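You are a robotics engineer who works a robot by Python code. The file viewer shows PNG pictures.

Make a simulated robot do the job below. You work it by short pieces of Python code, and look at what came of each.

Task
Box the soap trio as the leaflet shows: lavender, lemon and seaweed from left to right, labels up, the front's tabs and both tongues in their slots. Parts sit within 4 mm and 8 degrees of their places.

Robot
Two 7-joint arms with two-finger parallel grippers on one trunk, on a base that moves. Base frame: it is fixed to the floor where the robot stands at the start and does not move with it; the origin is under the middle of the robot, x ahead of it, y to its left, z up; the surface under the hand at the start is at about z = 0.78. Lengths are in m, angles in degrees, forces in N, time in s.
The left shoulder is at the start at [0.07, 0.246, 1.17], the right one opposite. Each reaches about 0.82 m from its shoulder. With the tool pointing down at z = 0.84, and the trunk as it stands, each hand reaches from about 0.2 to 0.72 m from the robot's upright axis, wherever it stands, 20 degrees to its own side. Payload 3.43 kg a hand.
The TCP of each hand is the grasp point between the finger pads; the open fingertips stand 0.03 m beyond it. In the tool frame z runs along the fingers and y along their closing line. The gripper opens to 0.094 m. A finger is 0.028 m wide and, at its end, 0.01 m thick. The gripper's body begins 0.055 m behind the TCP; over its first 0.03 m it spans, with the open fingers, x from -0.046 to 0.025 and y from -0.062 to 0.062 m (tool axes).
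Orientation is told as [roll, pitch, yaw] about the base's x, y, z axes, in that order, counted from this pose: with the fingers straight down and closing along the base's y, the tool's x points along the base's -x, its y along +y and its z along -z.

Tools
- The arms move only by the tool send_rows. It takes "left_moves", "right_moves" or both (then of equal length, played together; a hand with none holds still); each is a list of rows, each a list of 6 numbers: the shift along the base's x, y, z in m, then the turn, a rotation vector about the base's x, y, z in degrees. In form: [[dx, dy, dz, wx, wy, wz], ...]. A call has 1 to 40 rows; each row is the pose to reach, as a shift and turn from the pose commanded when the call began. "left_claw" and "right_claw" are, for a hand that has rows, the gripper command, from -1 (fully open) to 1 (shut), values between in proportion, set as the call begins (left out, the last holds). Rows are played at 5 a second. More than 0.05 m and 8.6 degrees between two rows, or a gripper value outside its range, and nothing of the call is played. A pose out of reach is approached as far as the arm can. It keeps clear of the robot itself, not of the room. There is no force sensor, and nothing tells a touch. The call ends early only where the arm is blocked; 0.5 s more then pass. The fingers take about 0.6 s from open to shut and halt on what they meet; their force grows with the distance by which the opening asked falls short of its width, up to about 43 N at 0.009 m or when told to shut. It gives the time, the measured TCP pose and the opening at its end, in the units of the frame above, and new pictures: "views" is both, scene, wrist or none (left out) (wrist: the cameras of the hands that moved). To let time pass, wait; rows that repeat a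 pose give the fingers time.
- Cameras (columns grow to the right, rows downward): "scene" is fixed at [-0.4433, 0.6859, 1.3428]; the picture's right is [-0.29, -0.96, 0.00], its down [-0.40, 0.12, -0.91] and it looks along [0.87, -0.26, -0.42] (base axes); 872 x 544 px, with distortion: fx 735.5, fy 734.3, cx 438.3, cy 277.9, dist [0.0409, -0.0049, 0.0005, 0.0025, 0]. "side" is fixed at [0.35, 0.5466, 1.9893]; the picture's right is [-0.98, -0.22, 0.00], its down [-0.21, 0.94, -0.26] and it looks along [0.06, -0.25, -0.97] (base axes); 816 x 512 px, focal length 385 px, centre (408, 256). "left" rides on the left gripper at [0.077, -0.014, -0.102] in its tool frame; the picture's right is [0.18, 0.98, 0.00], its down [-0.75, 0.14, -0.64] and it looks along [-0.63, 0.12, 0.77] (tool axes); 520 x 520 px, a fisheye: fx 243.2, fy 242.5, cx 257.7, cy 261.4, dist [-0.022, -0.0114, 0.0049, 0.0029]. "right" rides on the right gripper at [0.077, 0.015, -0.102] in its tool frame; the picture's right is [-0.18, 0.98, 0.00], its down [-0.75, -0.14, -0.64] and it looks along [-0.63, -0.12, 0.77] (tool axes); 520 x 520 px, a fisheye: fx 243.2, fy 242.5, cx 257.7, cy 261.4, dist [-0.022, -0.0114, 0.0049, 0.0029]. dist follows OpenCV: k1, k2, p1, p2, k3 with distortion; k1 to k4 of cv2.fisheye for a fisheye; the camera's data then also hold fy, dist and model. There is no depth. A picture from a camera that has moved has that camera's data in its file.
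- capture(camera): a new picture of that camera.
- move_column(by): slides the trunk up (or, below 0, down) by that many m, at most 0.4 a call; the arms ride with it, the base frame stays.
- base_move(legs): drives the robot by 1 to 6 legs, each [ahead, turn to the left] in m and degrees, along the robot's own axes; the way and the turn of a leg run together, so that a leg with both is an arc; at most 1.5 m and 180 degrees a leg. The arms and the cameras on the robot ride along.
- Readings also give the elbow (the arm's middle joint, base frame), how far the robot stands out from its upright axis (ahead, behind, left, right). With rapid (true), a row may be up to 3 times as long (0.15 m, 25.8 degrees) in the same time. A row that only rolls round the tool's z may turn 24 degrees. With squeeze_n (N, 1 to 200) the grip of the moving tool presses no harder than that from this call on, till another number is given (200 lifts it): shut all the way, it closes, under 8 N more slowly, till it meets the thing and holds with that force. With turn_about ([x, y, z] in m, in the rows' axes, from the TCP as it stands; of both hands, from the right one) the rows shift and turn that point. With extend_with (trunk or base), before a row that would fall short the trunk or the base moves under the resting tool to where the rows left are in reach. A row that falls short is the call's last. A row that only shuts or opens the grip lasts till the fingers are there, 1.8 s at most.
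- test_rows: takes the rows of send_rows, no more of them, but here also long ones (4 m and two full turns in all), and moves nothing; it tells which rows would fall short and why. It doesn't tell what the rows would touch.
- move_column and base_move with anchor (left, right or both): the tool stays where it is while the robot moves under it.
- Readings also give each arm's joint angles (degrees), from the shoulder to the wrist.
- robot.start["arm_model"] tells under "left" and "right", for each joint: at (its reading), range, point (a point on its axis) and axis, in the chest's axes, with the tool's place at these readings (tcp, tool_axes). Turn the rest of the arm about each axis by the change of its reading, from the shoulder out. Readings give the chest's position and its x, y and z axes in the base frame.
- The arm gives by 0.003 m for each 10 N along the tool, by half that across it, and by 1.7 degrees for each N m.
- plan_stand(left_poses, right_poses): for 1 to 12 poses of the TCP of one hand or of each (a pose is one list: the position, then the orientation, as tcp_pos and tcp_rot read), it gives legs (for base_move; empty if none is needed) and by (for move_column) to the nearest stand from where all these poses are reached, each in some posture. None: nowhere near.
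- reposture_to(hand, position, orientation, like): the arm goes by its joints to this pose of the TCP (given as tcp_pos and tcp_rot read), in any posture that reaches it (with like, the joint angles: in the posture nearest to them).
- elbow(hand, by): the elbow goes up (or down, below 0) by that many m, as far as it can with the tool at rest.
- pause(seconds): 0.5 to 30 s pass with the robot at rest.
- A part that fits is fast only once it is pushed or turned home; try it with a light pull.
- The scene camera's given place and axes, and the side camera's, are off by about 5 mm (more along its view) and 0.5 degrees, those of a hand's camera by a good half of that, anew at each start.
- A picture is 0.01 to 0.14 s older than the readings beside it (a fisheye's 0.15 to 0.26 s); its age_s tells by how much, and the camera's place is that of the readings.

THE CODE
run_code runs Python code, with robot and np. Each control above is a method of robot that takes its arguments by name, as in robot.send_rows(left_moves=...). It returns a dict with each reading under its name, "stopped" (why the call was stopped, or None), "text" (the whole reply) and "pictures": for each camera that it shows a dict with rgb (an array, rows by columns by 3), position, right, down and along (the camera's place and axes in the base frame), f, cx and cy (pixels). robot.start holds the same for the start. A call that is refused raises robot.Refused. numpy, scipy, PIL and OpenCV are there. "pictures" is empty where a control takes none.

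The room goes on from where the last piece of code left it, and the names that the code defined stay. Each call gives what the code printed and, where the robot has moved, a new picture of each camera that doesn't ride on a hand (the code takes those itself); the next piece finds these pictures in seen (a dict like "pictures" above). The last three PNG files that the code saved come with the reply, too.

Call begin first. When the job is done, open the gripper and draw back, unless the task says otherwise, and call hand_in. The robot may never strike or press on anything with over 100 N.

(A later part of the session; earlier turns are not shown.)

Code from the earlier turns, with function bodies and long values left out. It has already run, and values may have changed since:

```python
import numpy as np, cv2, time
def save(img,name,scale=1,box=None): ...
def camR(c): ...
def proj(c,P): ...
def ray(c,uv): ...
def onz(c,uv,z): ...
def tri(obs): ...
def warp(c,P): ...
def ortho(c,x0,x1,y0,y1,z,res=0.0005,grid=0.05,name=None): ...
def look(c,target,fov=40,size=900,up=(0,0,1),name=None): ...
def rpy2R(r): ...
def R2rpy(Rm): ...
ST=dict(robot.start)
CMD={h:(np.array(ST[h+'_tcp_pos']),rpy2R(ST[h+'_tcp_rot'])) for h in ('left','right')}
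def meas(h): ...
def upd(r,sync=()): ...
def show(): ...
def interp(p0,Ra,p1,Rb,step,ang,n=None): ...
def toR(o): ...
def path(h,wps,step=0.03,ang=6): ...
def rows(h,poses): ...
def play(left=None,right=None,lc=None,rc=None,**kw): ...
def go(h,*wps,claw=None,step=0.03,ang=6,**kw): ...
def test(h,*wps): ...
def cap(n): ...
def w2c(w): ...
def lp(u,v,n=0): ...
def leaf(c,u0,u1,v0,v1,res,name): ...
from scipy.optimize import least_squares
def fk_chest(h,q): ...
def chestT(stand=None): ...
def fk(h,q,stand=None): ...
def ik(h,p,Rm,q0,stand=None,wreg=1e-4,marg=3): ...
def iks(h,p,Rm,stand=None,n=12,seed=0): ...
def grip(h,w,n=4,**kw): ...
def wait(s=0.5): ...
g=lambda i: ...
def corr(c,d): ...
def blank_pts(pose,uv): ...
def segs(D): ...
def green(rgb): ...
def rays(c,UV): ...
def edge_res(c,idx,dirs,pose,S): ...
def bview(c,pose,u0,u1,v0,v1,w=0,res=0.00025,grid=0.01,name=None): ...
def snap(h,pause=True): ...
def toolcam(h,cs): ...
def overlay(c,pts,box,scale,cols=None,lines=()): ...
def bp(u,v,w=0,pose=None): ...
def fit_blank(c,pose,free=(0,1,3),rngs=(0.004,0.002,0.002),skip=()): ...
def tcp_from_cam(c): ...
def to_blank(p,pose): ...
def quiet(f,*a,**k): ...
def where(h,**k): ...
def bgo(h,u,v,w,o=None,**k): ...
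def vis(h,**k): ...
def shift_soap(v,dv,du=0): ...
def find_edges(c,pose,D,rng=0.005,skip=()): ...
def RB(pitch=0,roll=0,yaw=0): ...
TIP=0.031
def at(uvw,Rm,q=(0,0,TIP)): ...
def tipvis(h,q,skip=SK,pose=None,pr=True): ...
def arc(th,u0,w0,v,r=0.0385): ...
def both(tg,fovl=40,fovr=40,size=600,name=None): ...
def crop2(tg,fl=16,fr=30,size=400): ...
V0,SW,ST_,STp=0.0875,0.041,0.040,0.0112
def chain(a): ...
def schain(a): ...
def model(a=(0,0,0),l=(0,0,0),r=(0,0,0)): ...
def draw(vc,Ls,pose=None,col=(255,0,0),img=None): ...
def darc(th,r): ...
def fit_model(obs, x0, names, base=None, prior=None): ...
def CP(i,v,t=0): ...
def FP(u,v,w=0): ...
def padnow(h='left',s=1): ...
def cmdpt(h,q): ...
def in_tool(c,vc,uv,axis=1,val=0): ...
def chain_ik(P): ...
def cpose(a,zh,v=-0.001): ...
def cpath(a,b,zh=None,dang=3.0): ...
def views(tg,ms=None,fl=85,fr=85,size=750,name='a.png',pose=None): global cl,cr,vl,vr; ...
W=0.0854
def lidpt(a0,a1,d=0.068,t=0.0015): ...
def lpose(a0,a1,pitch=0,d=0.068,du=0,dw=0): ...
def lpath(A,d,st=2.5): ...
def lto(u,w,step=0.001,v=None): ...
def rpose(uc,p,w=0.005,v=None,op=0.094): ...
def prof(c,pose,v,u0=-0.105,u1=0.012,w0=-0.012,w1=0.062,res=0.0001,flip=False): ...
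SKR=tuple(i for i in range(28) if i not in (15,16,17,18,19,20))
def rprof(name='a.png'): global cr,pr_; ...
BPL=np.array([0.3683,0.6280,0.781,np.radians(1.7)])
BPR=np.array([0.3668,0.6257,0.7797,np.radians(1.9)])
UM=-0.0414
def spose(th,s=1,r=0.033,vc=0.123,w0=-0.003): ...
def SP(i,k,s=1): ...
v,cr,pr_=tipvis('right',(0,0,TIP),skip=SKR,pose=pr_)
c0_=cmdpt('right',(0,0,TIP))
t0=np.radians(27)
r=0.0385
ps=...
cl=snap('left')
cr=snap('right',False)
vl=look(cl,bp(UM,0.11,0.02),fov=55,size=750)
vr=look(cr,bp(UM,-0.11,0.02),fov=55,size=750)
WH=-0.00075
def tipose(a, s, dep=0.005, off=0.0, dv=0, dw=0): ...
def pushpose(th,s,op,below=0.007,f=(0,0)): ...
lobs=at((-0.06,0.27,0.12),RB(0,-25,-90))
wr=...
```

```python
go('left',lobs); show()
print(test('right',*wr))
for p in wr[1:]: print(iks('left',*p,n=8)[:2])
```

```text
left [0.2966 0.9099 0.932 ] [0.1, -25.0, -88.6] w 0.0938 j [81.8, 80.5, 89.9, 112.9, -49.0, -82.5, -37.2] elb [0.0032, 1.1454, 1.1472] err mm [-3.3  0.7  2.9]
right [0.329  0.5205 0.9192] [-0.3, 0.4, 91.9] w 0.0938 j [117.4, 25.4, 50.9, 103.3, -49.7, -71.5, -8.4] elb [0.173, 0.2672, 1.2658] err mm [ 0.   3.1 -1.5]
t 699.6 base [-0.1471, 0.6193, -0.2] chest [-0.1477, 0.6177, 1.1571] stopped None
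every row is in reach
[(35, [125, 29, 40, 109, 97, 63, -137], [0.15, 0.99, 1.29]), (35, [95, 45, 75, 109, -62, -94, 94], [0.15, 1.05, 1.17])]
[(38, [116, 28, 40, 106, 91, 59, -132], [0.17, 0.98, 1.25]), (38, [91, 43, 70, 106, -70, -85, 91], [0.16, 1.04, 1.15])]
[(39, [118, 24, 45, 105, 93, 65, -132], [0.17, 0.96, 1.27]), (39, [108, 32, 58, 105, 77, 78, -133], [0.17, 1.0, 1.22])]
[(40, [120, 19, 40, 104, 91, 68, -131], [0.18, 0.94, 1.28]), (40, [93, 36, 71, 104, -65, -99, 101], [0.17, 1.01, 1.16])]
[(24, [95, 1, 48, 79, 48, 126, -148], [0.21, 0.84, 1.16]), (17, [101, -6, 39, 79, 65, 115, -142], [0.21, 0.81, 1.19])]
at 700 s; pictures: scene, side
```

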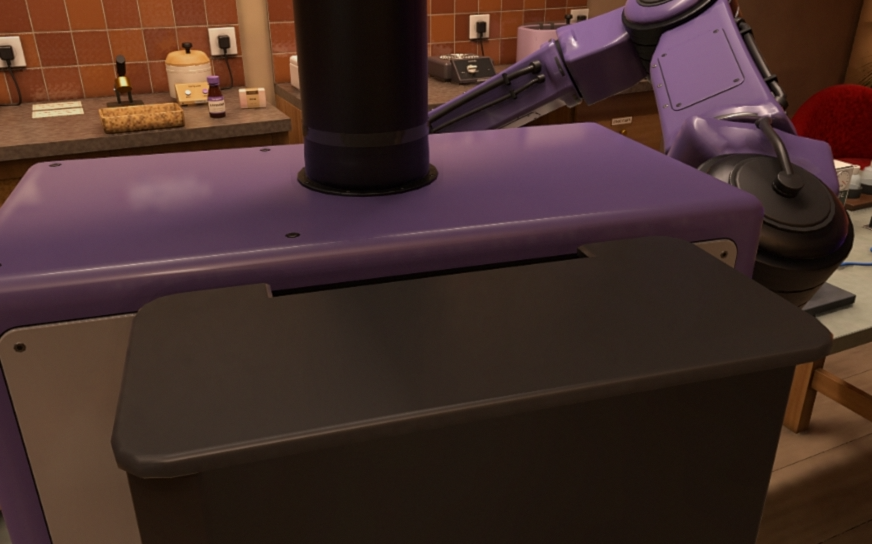

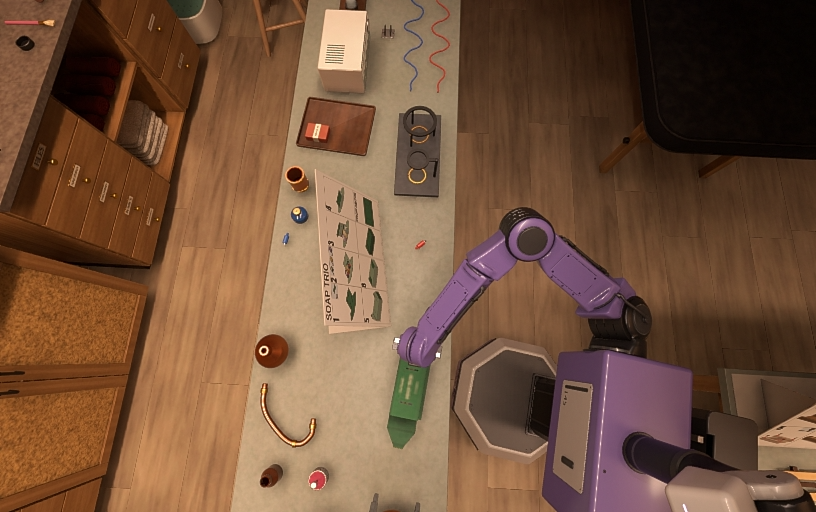

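```python
BP=BPR
go('right',at((UM,0.0,0.13),RB(0,0,45)),at((UM,0.146,0.10),RB(0,0,0)),claw=w2c(0.05))
go('right',at((UM,0.146,0.066),RB(0,0,0)),step=0.015); show()
cl=snap('left'); cr=snap('right',False)
vl=look(cl,bp(UM,0.14,0.05),fov=40,size=750); vr=look(cr,bp(UM,0.12,0.04),fov=65,size=750)
save(np.hstack([draw(vl,model((90,90,90),l=(36,0,0)),pose=BPL),draw(vr,model((90,90,90),l=(36,0,0)),pose=BPR)]),'a.png')
```

```text
left [0.297  0.9104 0.9318] [0.1, -24.8, -88.6] w 0.0938 j [81.9, 80.5, 90.0, 112.9, -48.8, -82.8, -37.1] elb [-0.0012, 1.147, 1.1458] err mm [-2.9  1.2  2.7]
right [0.321  0.7704 0.8766] [-0.2, 0.4, 1.9] w 0.0508 j [103.7, -21.4, 52.9, 59.0, -32.4, -75.1, 86.0] elb [0.1808, 0.4993, 1.1977] err mm [ 0.4  0.2 -0.1]
t 704.8 base [-0.147, 0.6193, -0.2] chest [-0.1481, 0.6184, 1.1557] stopped None
at 705 s; pictures: scene, side, a.png
```

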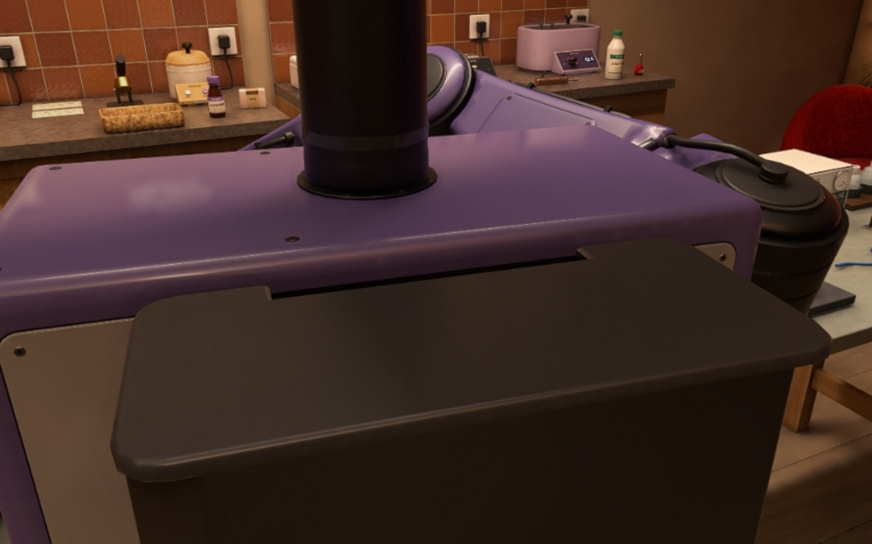

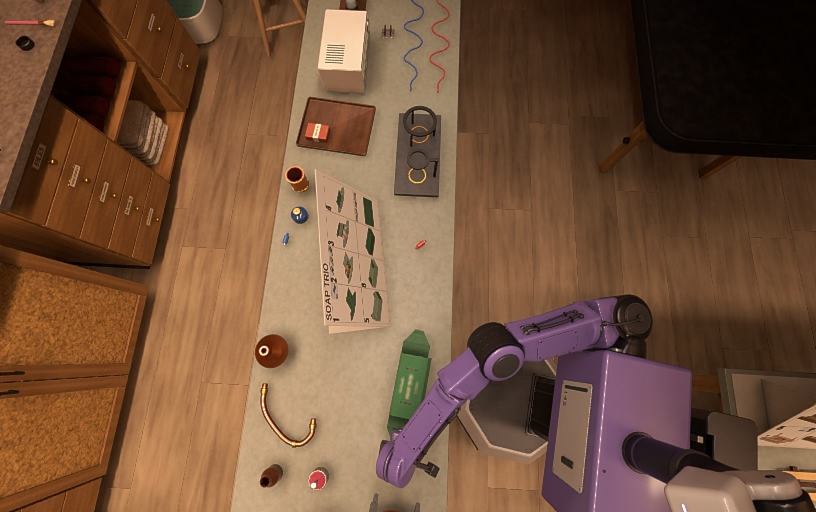

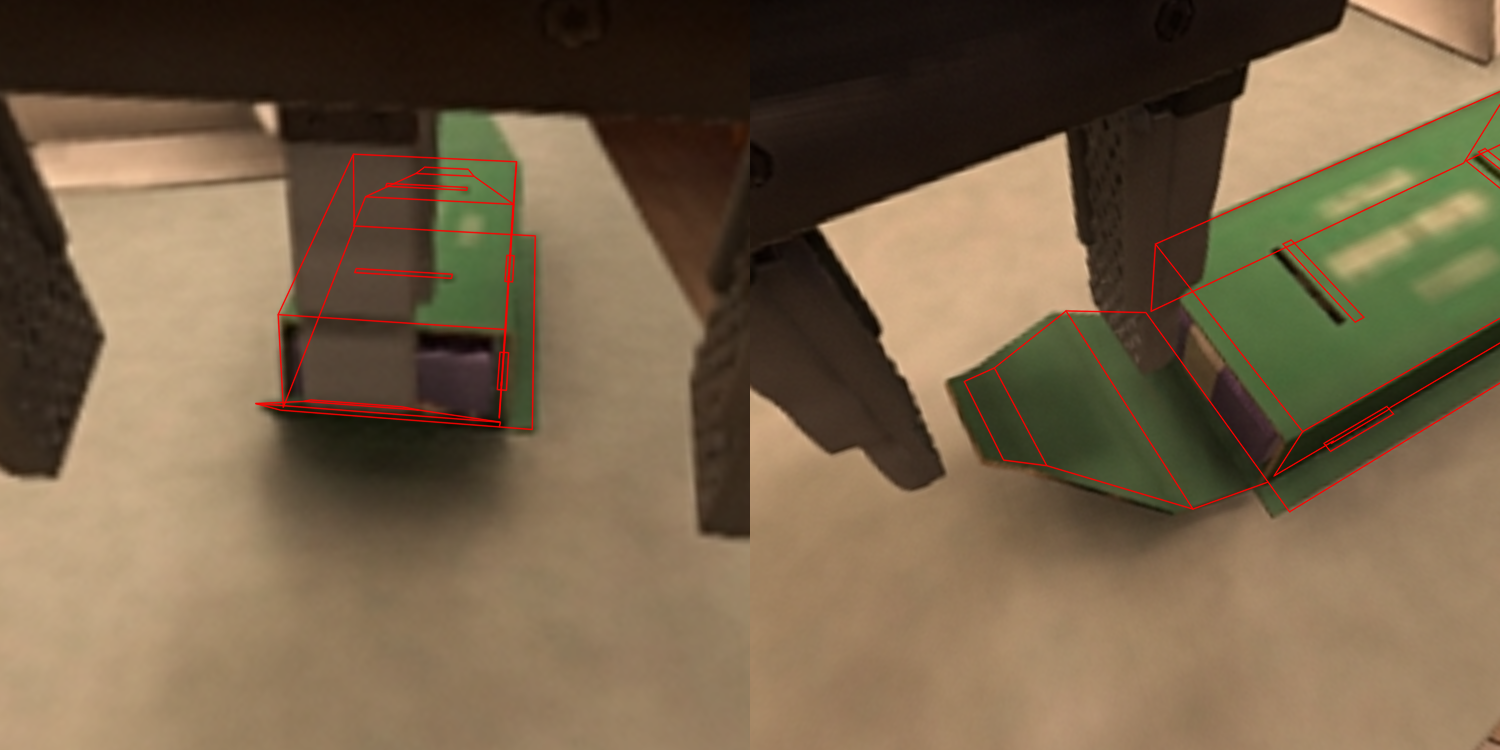

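```python
HL=0.0393
def fitm(obs,x0,names,base=None,pr=True,sig=4.0):
    st0=dict(a0=90,a1=90,a2=90,l0=0,l1=0,l2=0,r0=0,r1=0,r2=0,dx=0,dy=0,dz=0,da=0); st0.update(base or {})
    def P(st): return BP+[st['dx']/1000,st['dy']/1000,st['dz']/1000,np.radians(st['da'])]
    def f(x):
        st=dict(st0); st.update(zip(names,x)); pose=P(st)
        r=[(proj(c,blank_pts(pose,fn(st)))-np.array(uv))/2 for c,uv,fn in obs]
        return np.r_[np.concatenate(r),[st[k]/(sig if k!='da' else 0.7) for k in names if k in('dx','dy','dz','da')]]
    s=least_squares(f,x0); st=dict(st0); st.update(zip(names,s.x))
    if pr: print({k:round(float(v),1) for k,v in zip(names,s.x)},'res',np.round(2*s.fun[:2*len(obs)],0))
    return st,P(st)
def X(p): return (p[0]-750,p[1])
obs=[(vr,X((1275,250)),FP(-.0229,.046,HL)),(vr,X((1342,322)),FP(-.0599,.046,HL)),(vr,X((1288,438)),FP(-.0822,W,HL)),(vr,X((1271,516)),FP(-.0936,V0,0)),
(vr,X((950,381)),SP(3,1)),(vr,X((985,460)),SP(3,-1)),(vr,X((1058,312)),SP(1,1)),(vr,X((1177,511)),SP(1,-1))]
st,pz=fitm(obs,[36,0,0,0,0,0],['l0','l1','dx','dy','dz','da'])
p,Rm=tcp_from_cam(cr); print('tip centre in box frame',np.round(to_blank(p+Rm@[0,0,TIP],pz)*1000,1),'cmd',cmdpt('right',(0,0,TIP))*1000)
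Ls=[]
for s in (1,-1):
    Q=np.array([[x,s*ST['right_width']/2,z] for x,z in [(.0135,TIP),(-.0135,TIP),(-.0135,-.0),(.0135,-.0),(.0135,TIP)]])
    Ls.append(np.array([to_blank(p+Rm@q,pz) for q in Q]))
m=model((90,90,90),l=(st['l0'],st['l1'],0))
save(np.hstack([draw(vl,m+Ls,pose=BPL),draw(vr,m+Ls,pose=pz)]),'a.png')
```

```text
{'l0': 37.5, 'l1': -1.9, 'dx': 0.5, 'dy': 3.4, 'dz': -2.3, 'da': -0.7} res [-1. -3.  2.  3. -2.  0.  2. -0. -0.  1.  2.  0. -2. -0. -0. -1.]
tip centre in box frame [-43.5 144.8  66.9] cmd [-41.4 146.   66. ]
at 705 s; pictures: a.png
```

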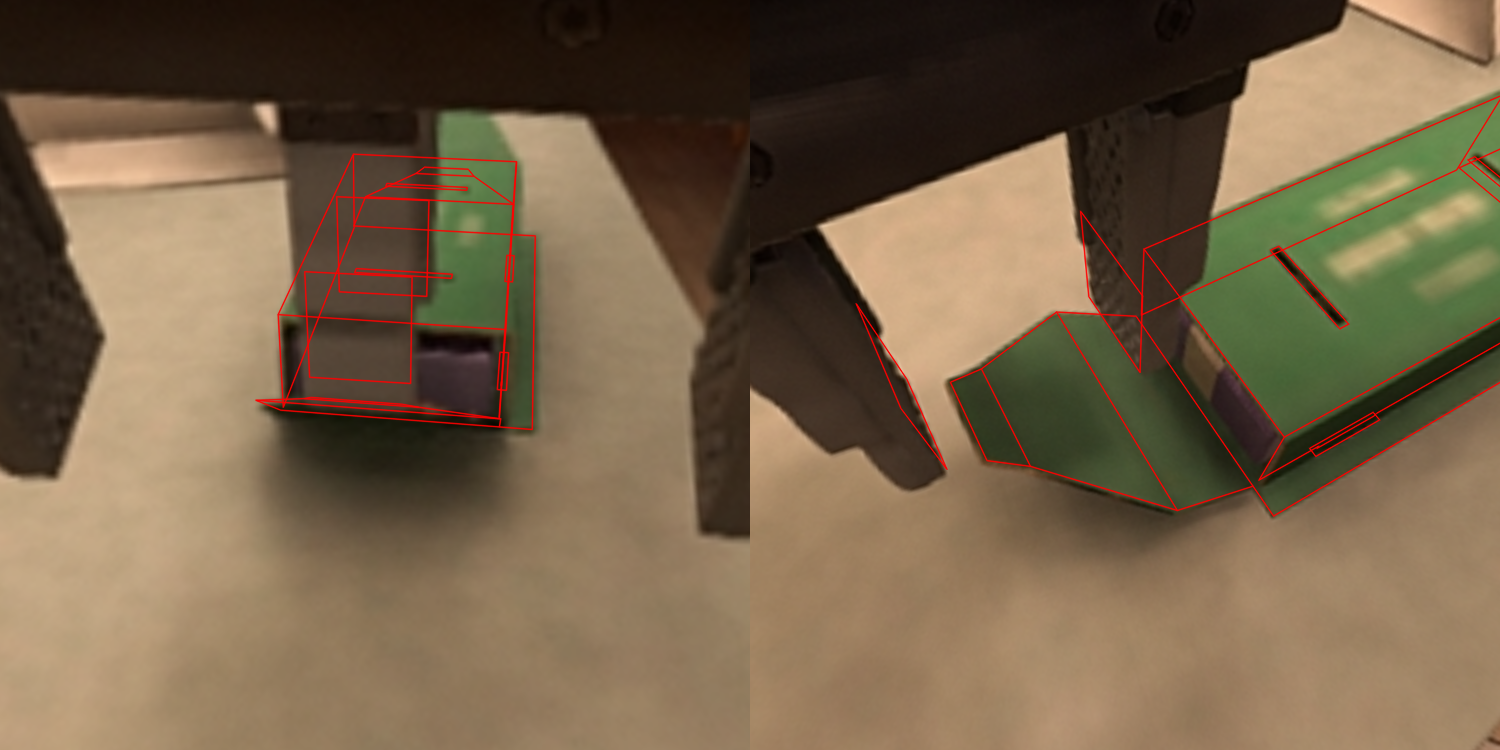

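```python
BP=BPR+[0.002,0.0012,-0.0009,0]; BPc=BP.copy()
go('right',at((UM,0.145,0.047),RB(0,0,0)),step=0.006)
ps=[pushpose(36,1,0.05,0.007)]
for t in np.linspace(0,1,16)[1:]: ps.append(pushpose(36+34*t,1,0.05,0.0065,(14*min(1,t*1.6),7*min(1,t*1.6))))
go('right',ps[0],step=0.003); play(right=ps[1:]); show(); print(cmdpt('right',(0,0.025,TIP))*1000)
def two(tg,m,fl=40,fr=65,name='a.png',size=750,pl=None,pr=None):
    global cl,cr,vl,vr
    cl=snap('left'); cr=snap('right',False)
    vl=look(cl,bp(*tg),fov=fl,size=size); vr=look(cr,bp(*tg),fov=fr,size=size)
    save(np.hstack([draw(vl,m,pose=BPL if pl is None else pl) if m else vl['rgb'],draw(vr,m,pose=pz if pr is None else pr) if m else vr['rgb']]),name)
two((UM,0.09,0.05),None,40,65)
```

```text
left [0.2969 0.9102 0.9319] [0.1, -24.9, -88.6] w 0.0938 j [81.8, 80.5, 90.4, 112.9, -48.7, -83.1, -36.9] elb [-0.0004, 1.1455, 1.1424] err mm [-3.   1.   2.8]
right [0.3246 0.7094 0.8909] [-0.1, 0.3, 1.9] w 0.0509 j [105.9, -6.4, 58.6, 75.3, -42.2, -75.6, 90.0] elb [0.2002, 0.4254, 1.2162] err mm [-0.1  2.6 -1.2]
t 711.1 base [-0.1471, 0.6193, -0.2] chest [-0.1479, 0.618, 1.1539] stopped None
[-41.4        106.30849745  82.25656745]
at 712 s; pictures: scene, side, a.png
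```

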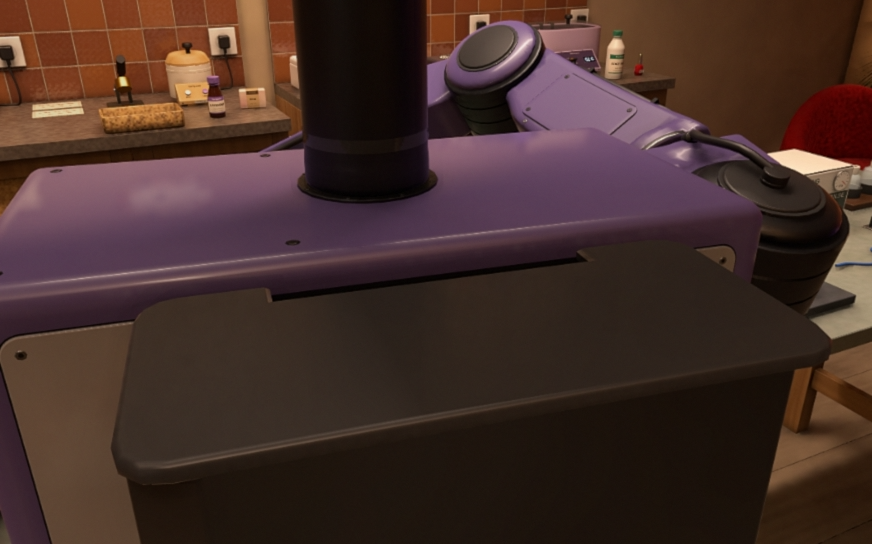

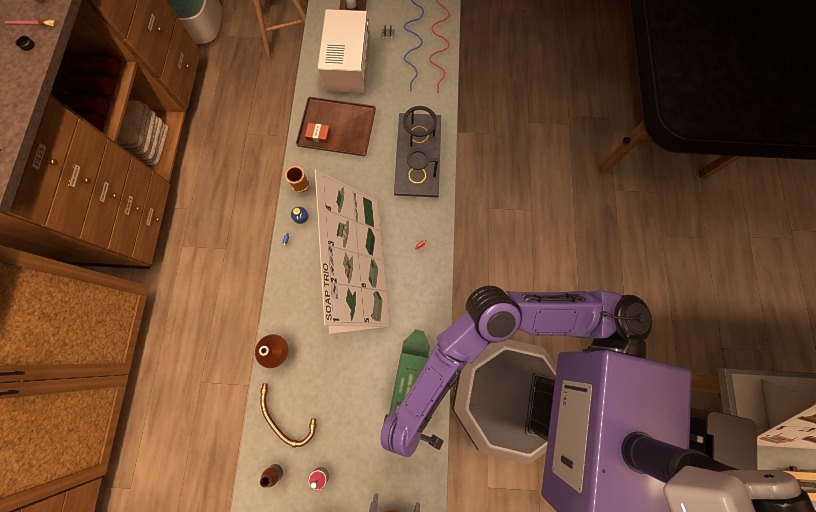

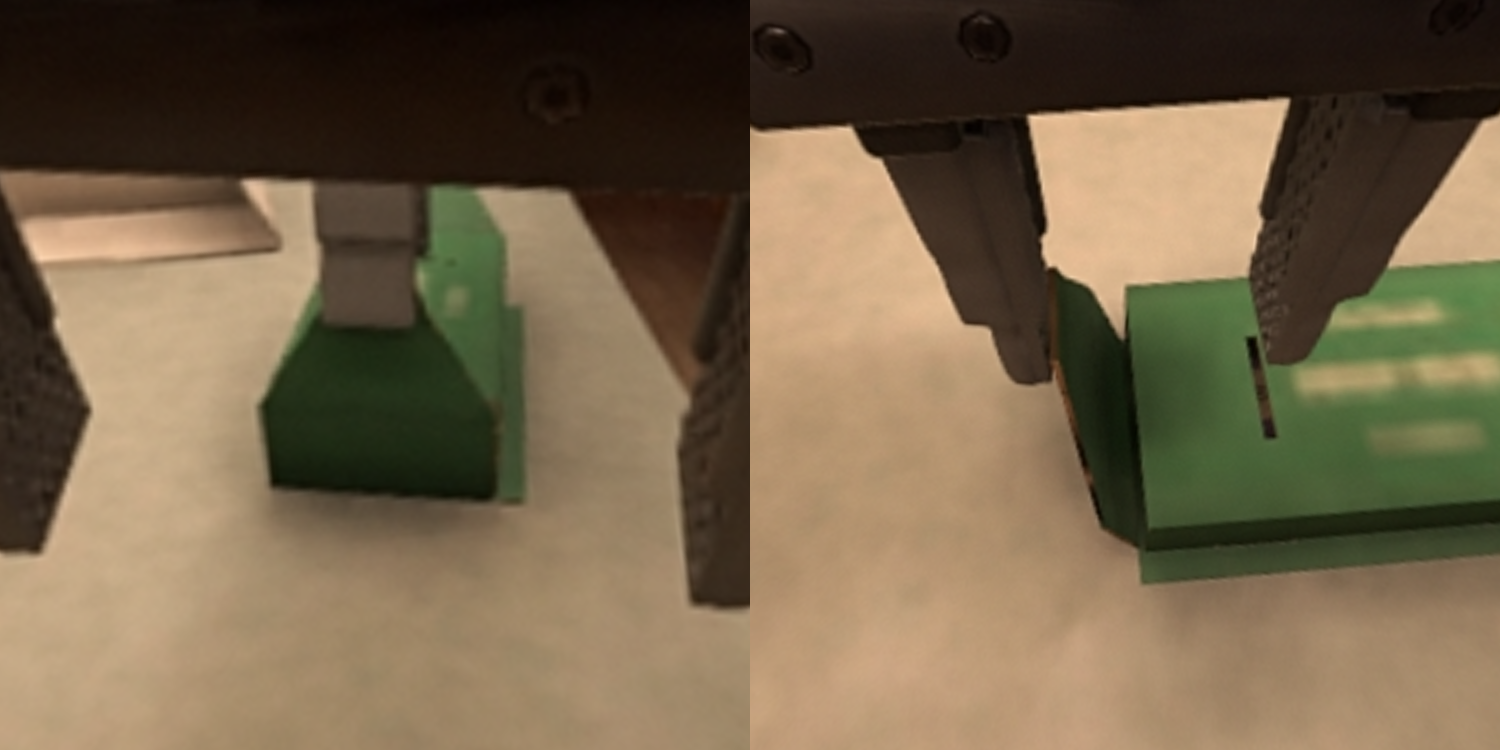

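```python
def toolpt(c,vc,uv,y=None,x=None):
    p,Rm=tcp_from_cam(c); d=Rm.T@ray(vc,uv) if np.ndim(ray(vc,uv))==1 else None; o=Rm.T@(vc['position']-p)
    t=(y-o[1])/d[1] if y is not None else (x-o[0])/d[0]; return o+t*d
p,Rm=tcp_from_cam(cr)
vz=look(cr,p+Rm@[0,0.025,0.028],fov=24,size=900)
img=vz['rgb'].copy()
for z,col in ((TIP,(255,0,0)),(TIP-0.005,(255,255,0)),(TIP-0.01,(0,255,255))):
    for x in (0.0128,-0.0128):
        uv=proj(vz,p+Rm@[x,0.0245,z]); cv2.circle(img,tuple(np.round(uv).astype(int)),4,col,1)
vz2=look(cl,bp(UM,0.11,0.08),fov=16,size=900)
save(np.hstack([vz2['rgb'],img]),'a.png')
```

```text
at 712 s; pictures: a.png
```

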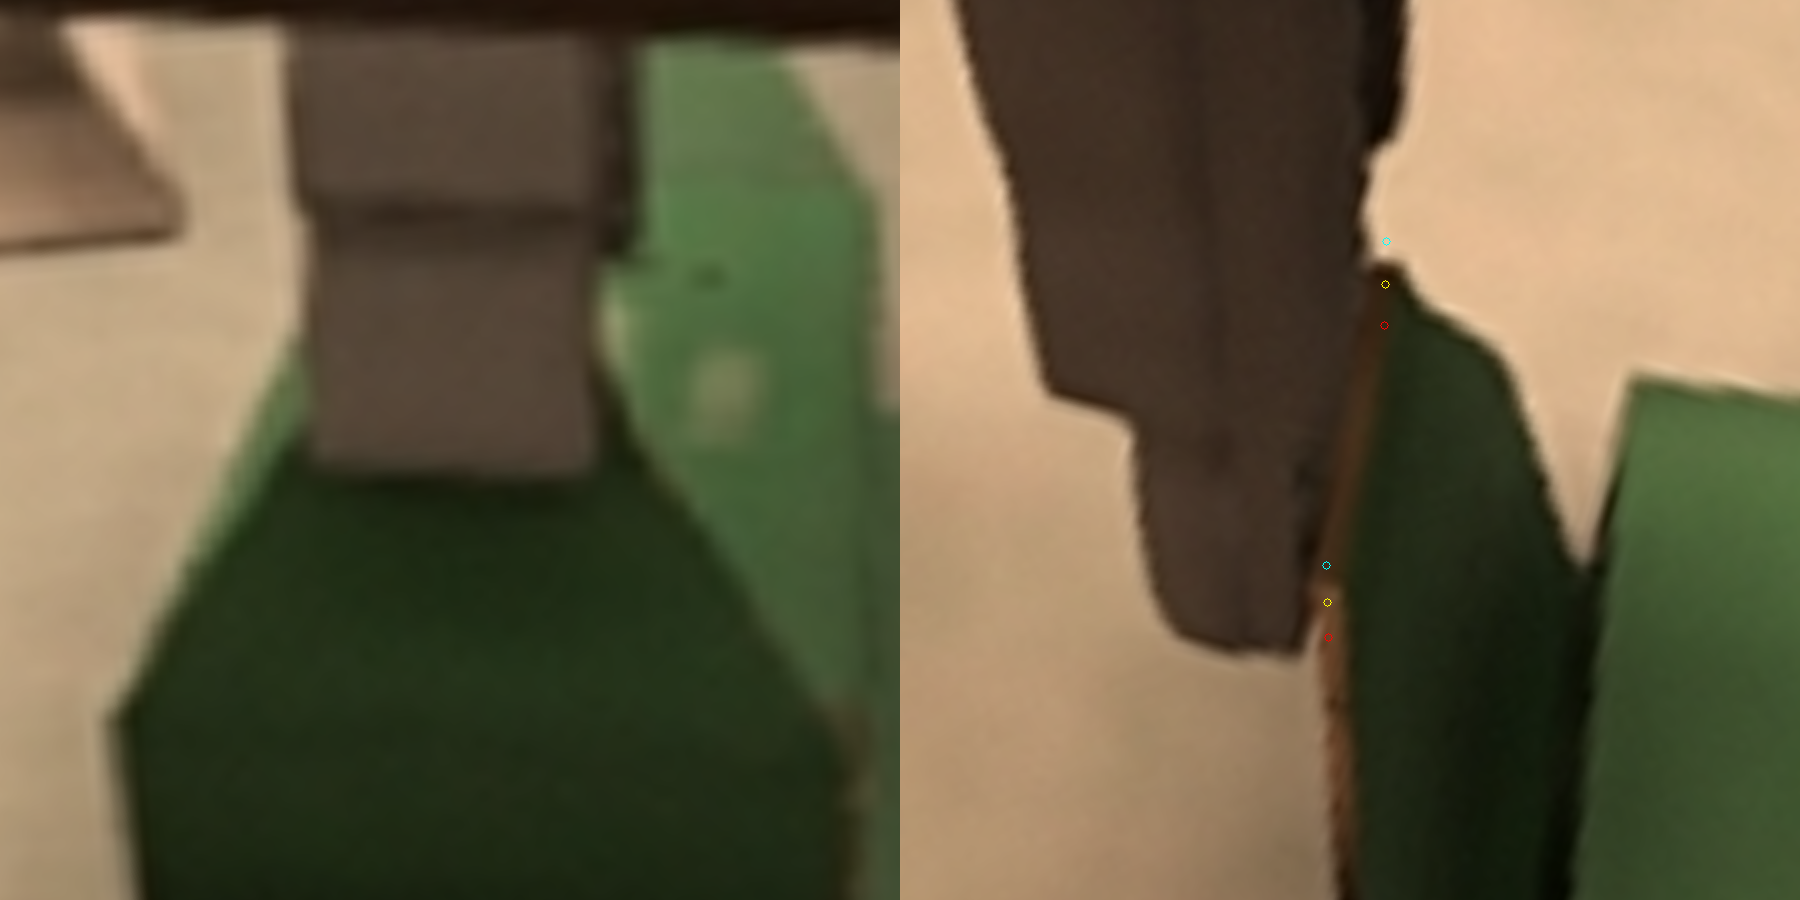

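```python
v0=0.1063; w0=0.0835
def padat(op,s=1,v0=v0,w0=w0): return at((UM,s*(v0-op/2),w0),RB(0,0,0))
op=0.05
for op2 in (0.036,0.022,0.008):
    play(right=[padat(op2)]*4,rc=w2c(op2),squeeze_n=8)
play(right=[padat(0.0015)]*2)
grip('right',0.0,n=6,squeeze_n=12); show()
two((UM,0.1,0.07),None,25,45)
```

```text
left [0.2985 0.911  0.9305] [0.1, -25.1, -88.6] w 0.0938 j [81.8, 80.6, 90.4, 112.9, -48.7, -83.1, -36.9] elb [-0.0004, 1.1455, 1.1424] err mm [-1.4  1.8  1.4]
right [0.325  0.7325 0.8933] [-0.3, 0.6, 1.7] w 0.0008 j [105.0, -11.0, 58.7, 69.7, -39.6, -77.4, 90.0] elb [0.1936, 0.4493, 1.2119] err mm [1.1 1.5 0. ]
t 717.5 base [-0.147, 0.6193, -0.2] chest [-0.1478, 0.6182, 1.1539] stopped None
at 718 s; pictures: scene, side, a.png
```

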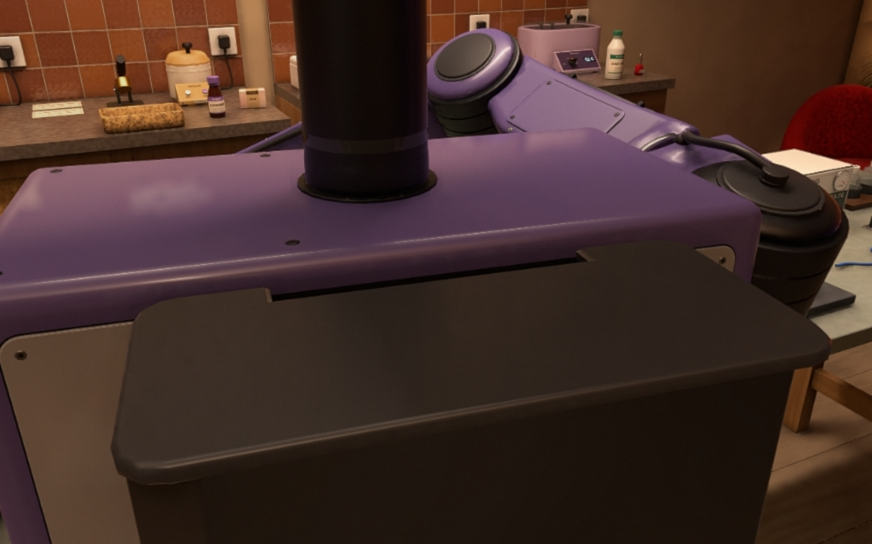

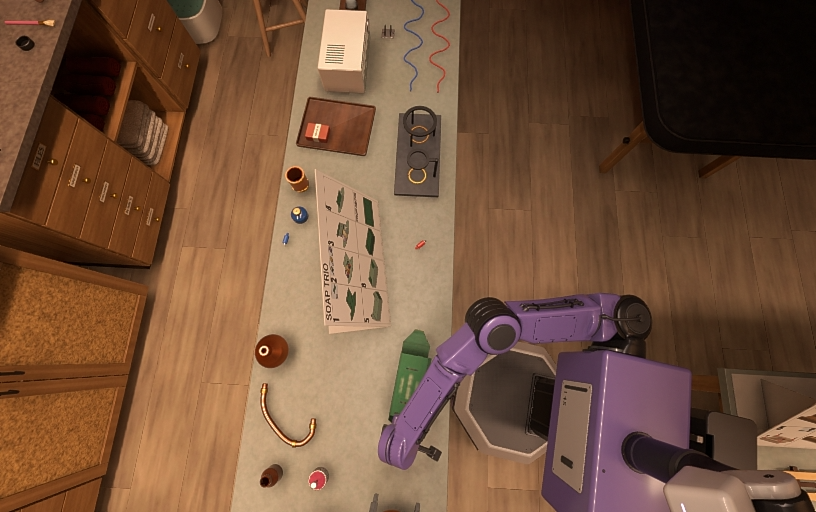

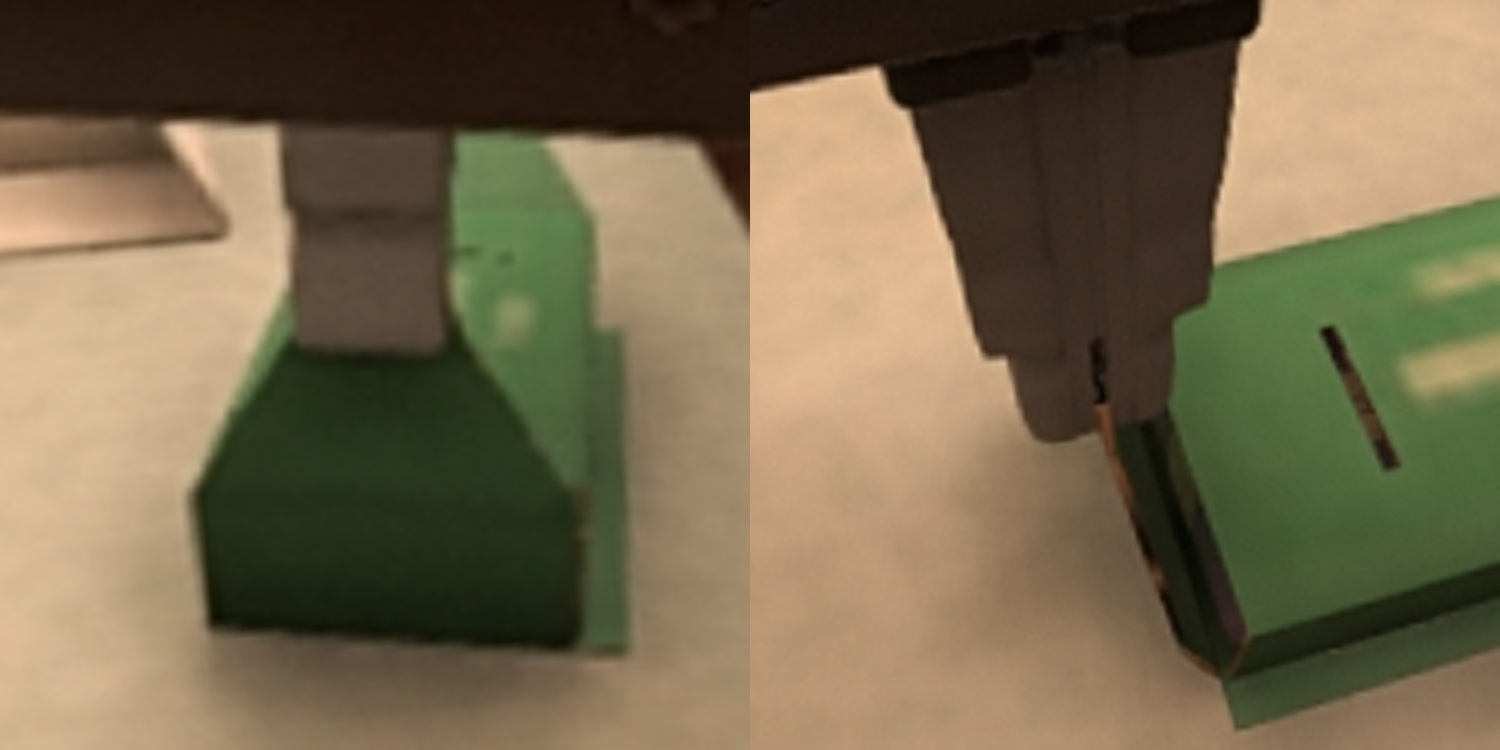

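```python
def tipzoom(c,y=0.0,name='a.png',fov=20,other=None):
    global vz
    p,Rm=tcp_from_cam(c); vz=look(c,p+Rm@[0.006,y,0.031],fov=fov,size=900,up=-Rm[:,2]); img=vz['rgb'].copy()
    for z,col in ((TIP,(255,0,0)),(TIP-0.005,(255,255,0)),(TIP-0.01,(0,255,255))):
        for x in (0.0128,-0.0128):
            uv=proj(vz,p+Rm@[x,y,z]); cv2.circle(img,tuple(np.round(uv).astype(int)),4,col,1)
    if name: save(img,name)
    return img
tipzoom(cr)
obs=[(vr,X((1327,327)),FP(-.0229,.046,HL)),(vr,X((1392,468)),FP(-.0599,.046,HL)),(vr,X((1250,636)),FP(-.0822,W,HL)),(vr,X((1237,729)),FP(-.0936,V0,0)),
(vr,X((1104,405)),SP(3,-1)),(vr,X((1180,643)),SP(1,-1)),(vr,X((1222,680)),SP(0,-1))]
st,pz=fitm(obs,[70,10,0,0,0],['l0','l1','dx','dy','dz'],base=dict(l2=5))
p,Rm=tcp_from_cam(cr); print('tip centre in box frame',np.round(to_blank(p+Rm@[0,0,TIP],pz)*1000,1),'cmd',cmdpt('right',(0,0,TIP))*1000, schain((st['l0'],st['l1'],5))*1000)
```

```text
{'l0': 74.5, 'l1': 7.5, 'dx': -1.9, 'dy': 2.8, 'dz': -0.7} res [-3. -4.  2.  3. -0. -3.  0. -1.  0.  1.  3.  7. -3. -5.]
tip centre in box frame [-39.9 104.8  83.2] cmd [-41.4  105.55  83.5 ] [[ 87.5          0.        ]
 [ 98.45435662  39.50951874]
 [104.04601091  79.11675801]
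 [104.63915675  90.30104064]]
at 718 s; pictures: a.png
```

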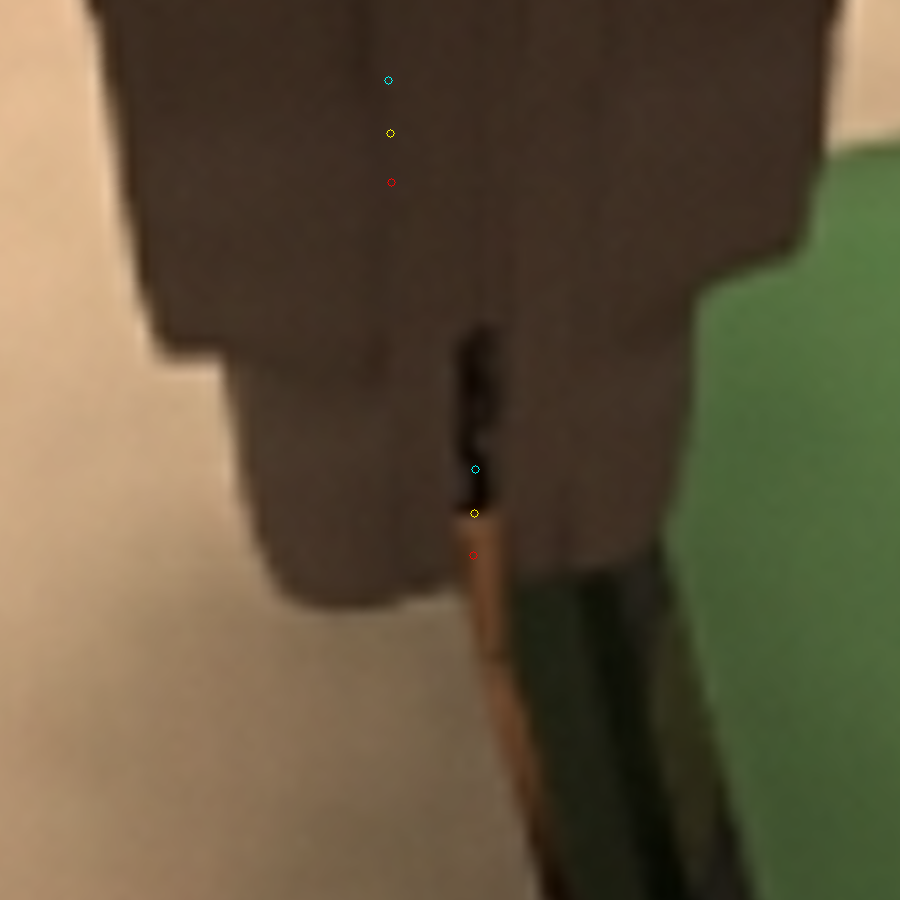

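```python
DEP=0.0048
def tpath(A,s,st=3.0,dv=0.0005,dw=0.0006):
    out=[]
    for a,b in zip(A[:-1],A[1:]):
        a=np.array(a,float); b=np.array(b,float); n=int(np.ceil(max(np.abs(b-a)[:2].max(),abs((b-a)[:3].sum()))/st))
        for t in np.arange(1,n+1)/n:
            x=a+(b-a)*t; th=np.radians(x[0]+x[1]/2); ex=x[3]/1000
            out.append(tipose(x[:3],s,DEP,dv=dv+ex*np.cos(th),dw=dw+ex*np.sin(th)))
    return out
print(to_blank(tipose((73,9,8),1,DEP,dv=.0005,dw=.0006)[0]-CMD['right'][0]+BP[:3],BP)*1000)
ps=tpath([(73,9,8,0),(45,9,41,0),(24,0,76,0.8),(24,0,76,0.8),(36,-24,93,0)][:3],1)+tpath([(24,0,76,0.8),(36,-24,93,0)],1)
play(right=ps,squeeze_n=15); show()
two((UM,0.13,0.03),None,35,55)
```

```text
[-1.35711354e-14  4.16393203e-03 -3.07822559e-02]
left [0.2984 0.911  0.9306] [0.1, -25.1, -88.6] w 0.0938 j [81.8, 80.6, 90.4, 112.9, -48.7, -83.1, -36.9] elb [-0.0004, 1.1455, 1.1424] err mm [-1.5  1.8  1.5]
right [0.3227 0.7794 0.8448] [14.7, 0.5, 1.7] w 0.0008 j [95.7, -10.8, 59.6, 66.9, -48.0, -58.9, 81.7] elb [0.2022, 0.4502, 1.1692] err mm [ 0.3  2.9 -0.8]
t 723.5 base [-0.1471, 0.6193, -0.2] chest [-0.1479, 0.6182, 1.1539] stopped None
at 724 s; pictures: scene, side, a.png
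```

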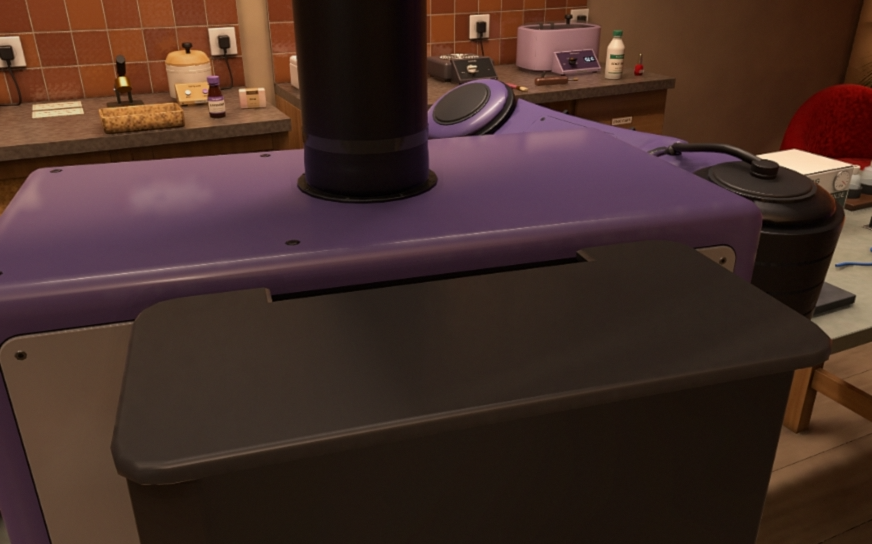

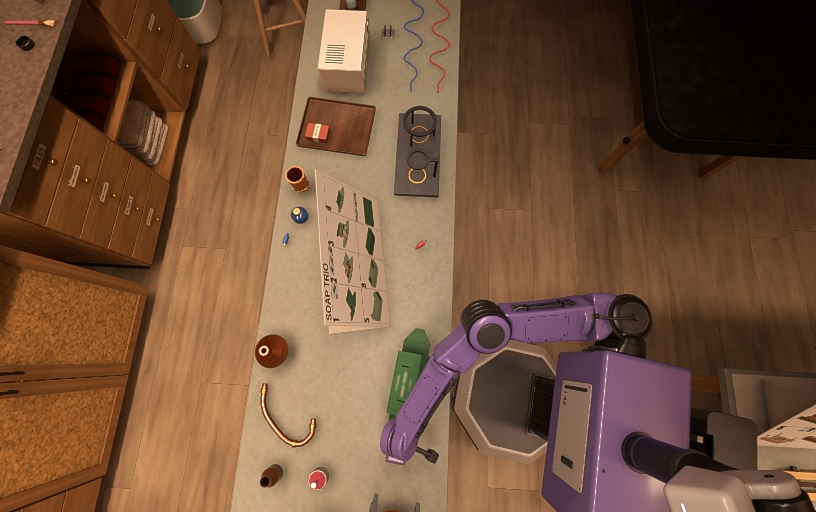

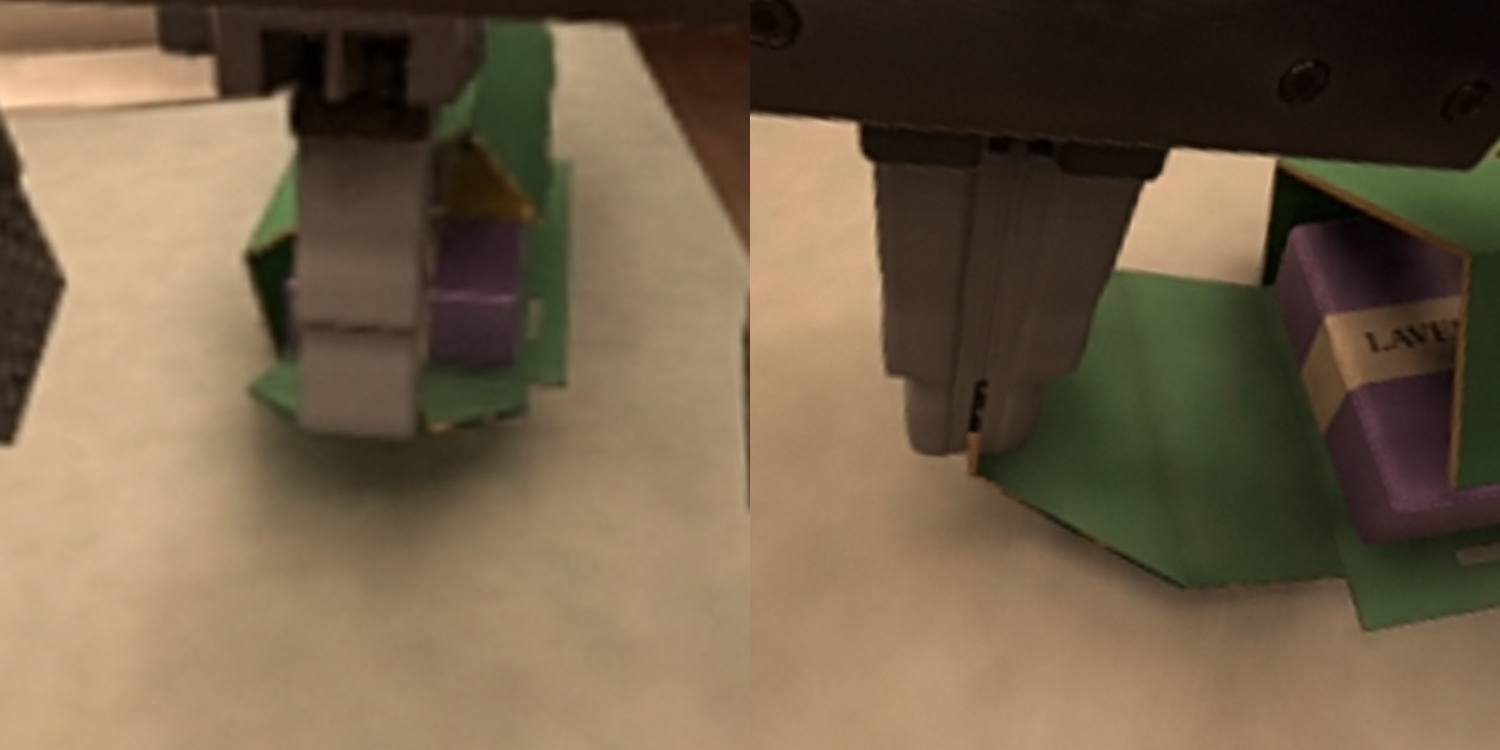

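```python
vl=look(cl,bp(UM,0.05,0.03),fov=45,size=900); vr=look(cr,bp(UM,0.07,0.03),fov=95,size=900)
save(np.hstack([draw(vl,model((90,60,80),l=(12,24,68)),pose=BPL),draw(vr,model((90,60,80),l=(12,24,68)),pose=pz)]),'a.png')
sd=seen['side']; save(sd['rgb'][300:470,340:480],'b.png',5)
```

```text
at 724 s; pictures: a.png, b.png
```

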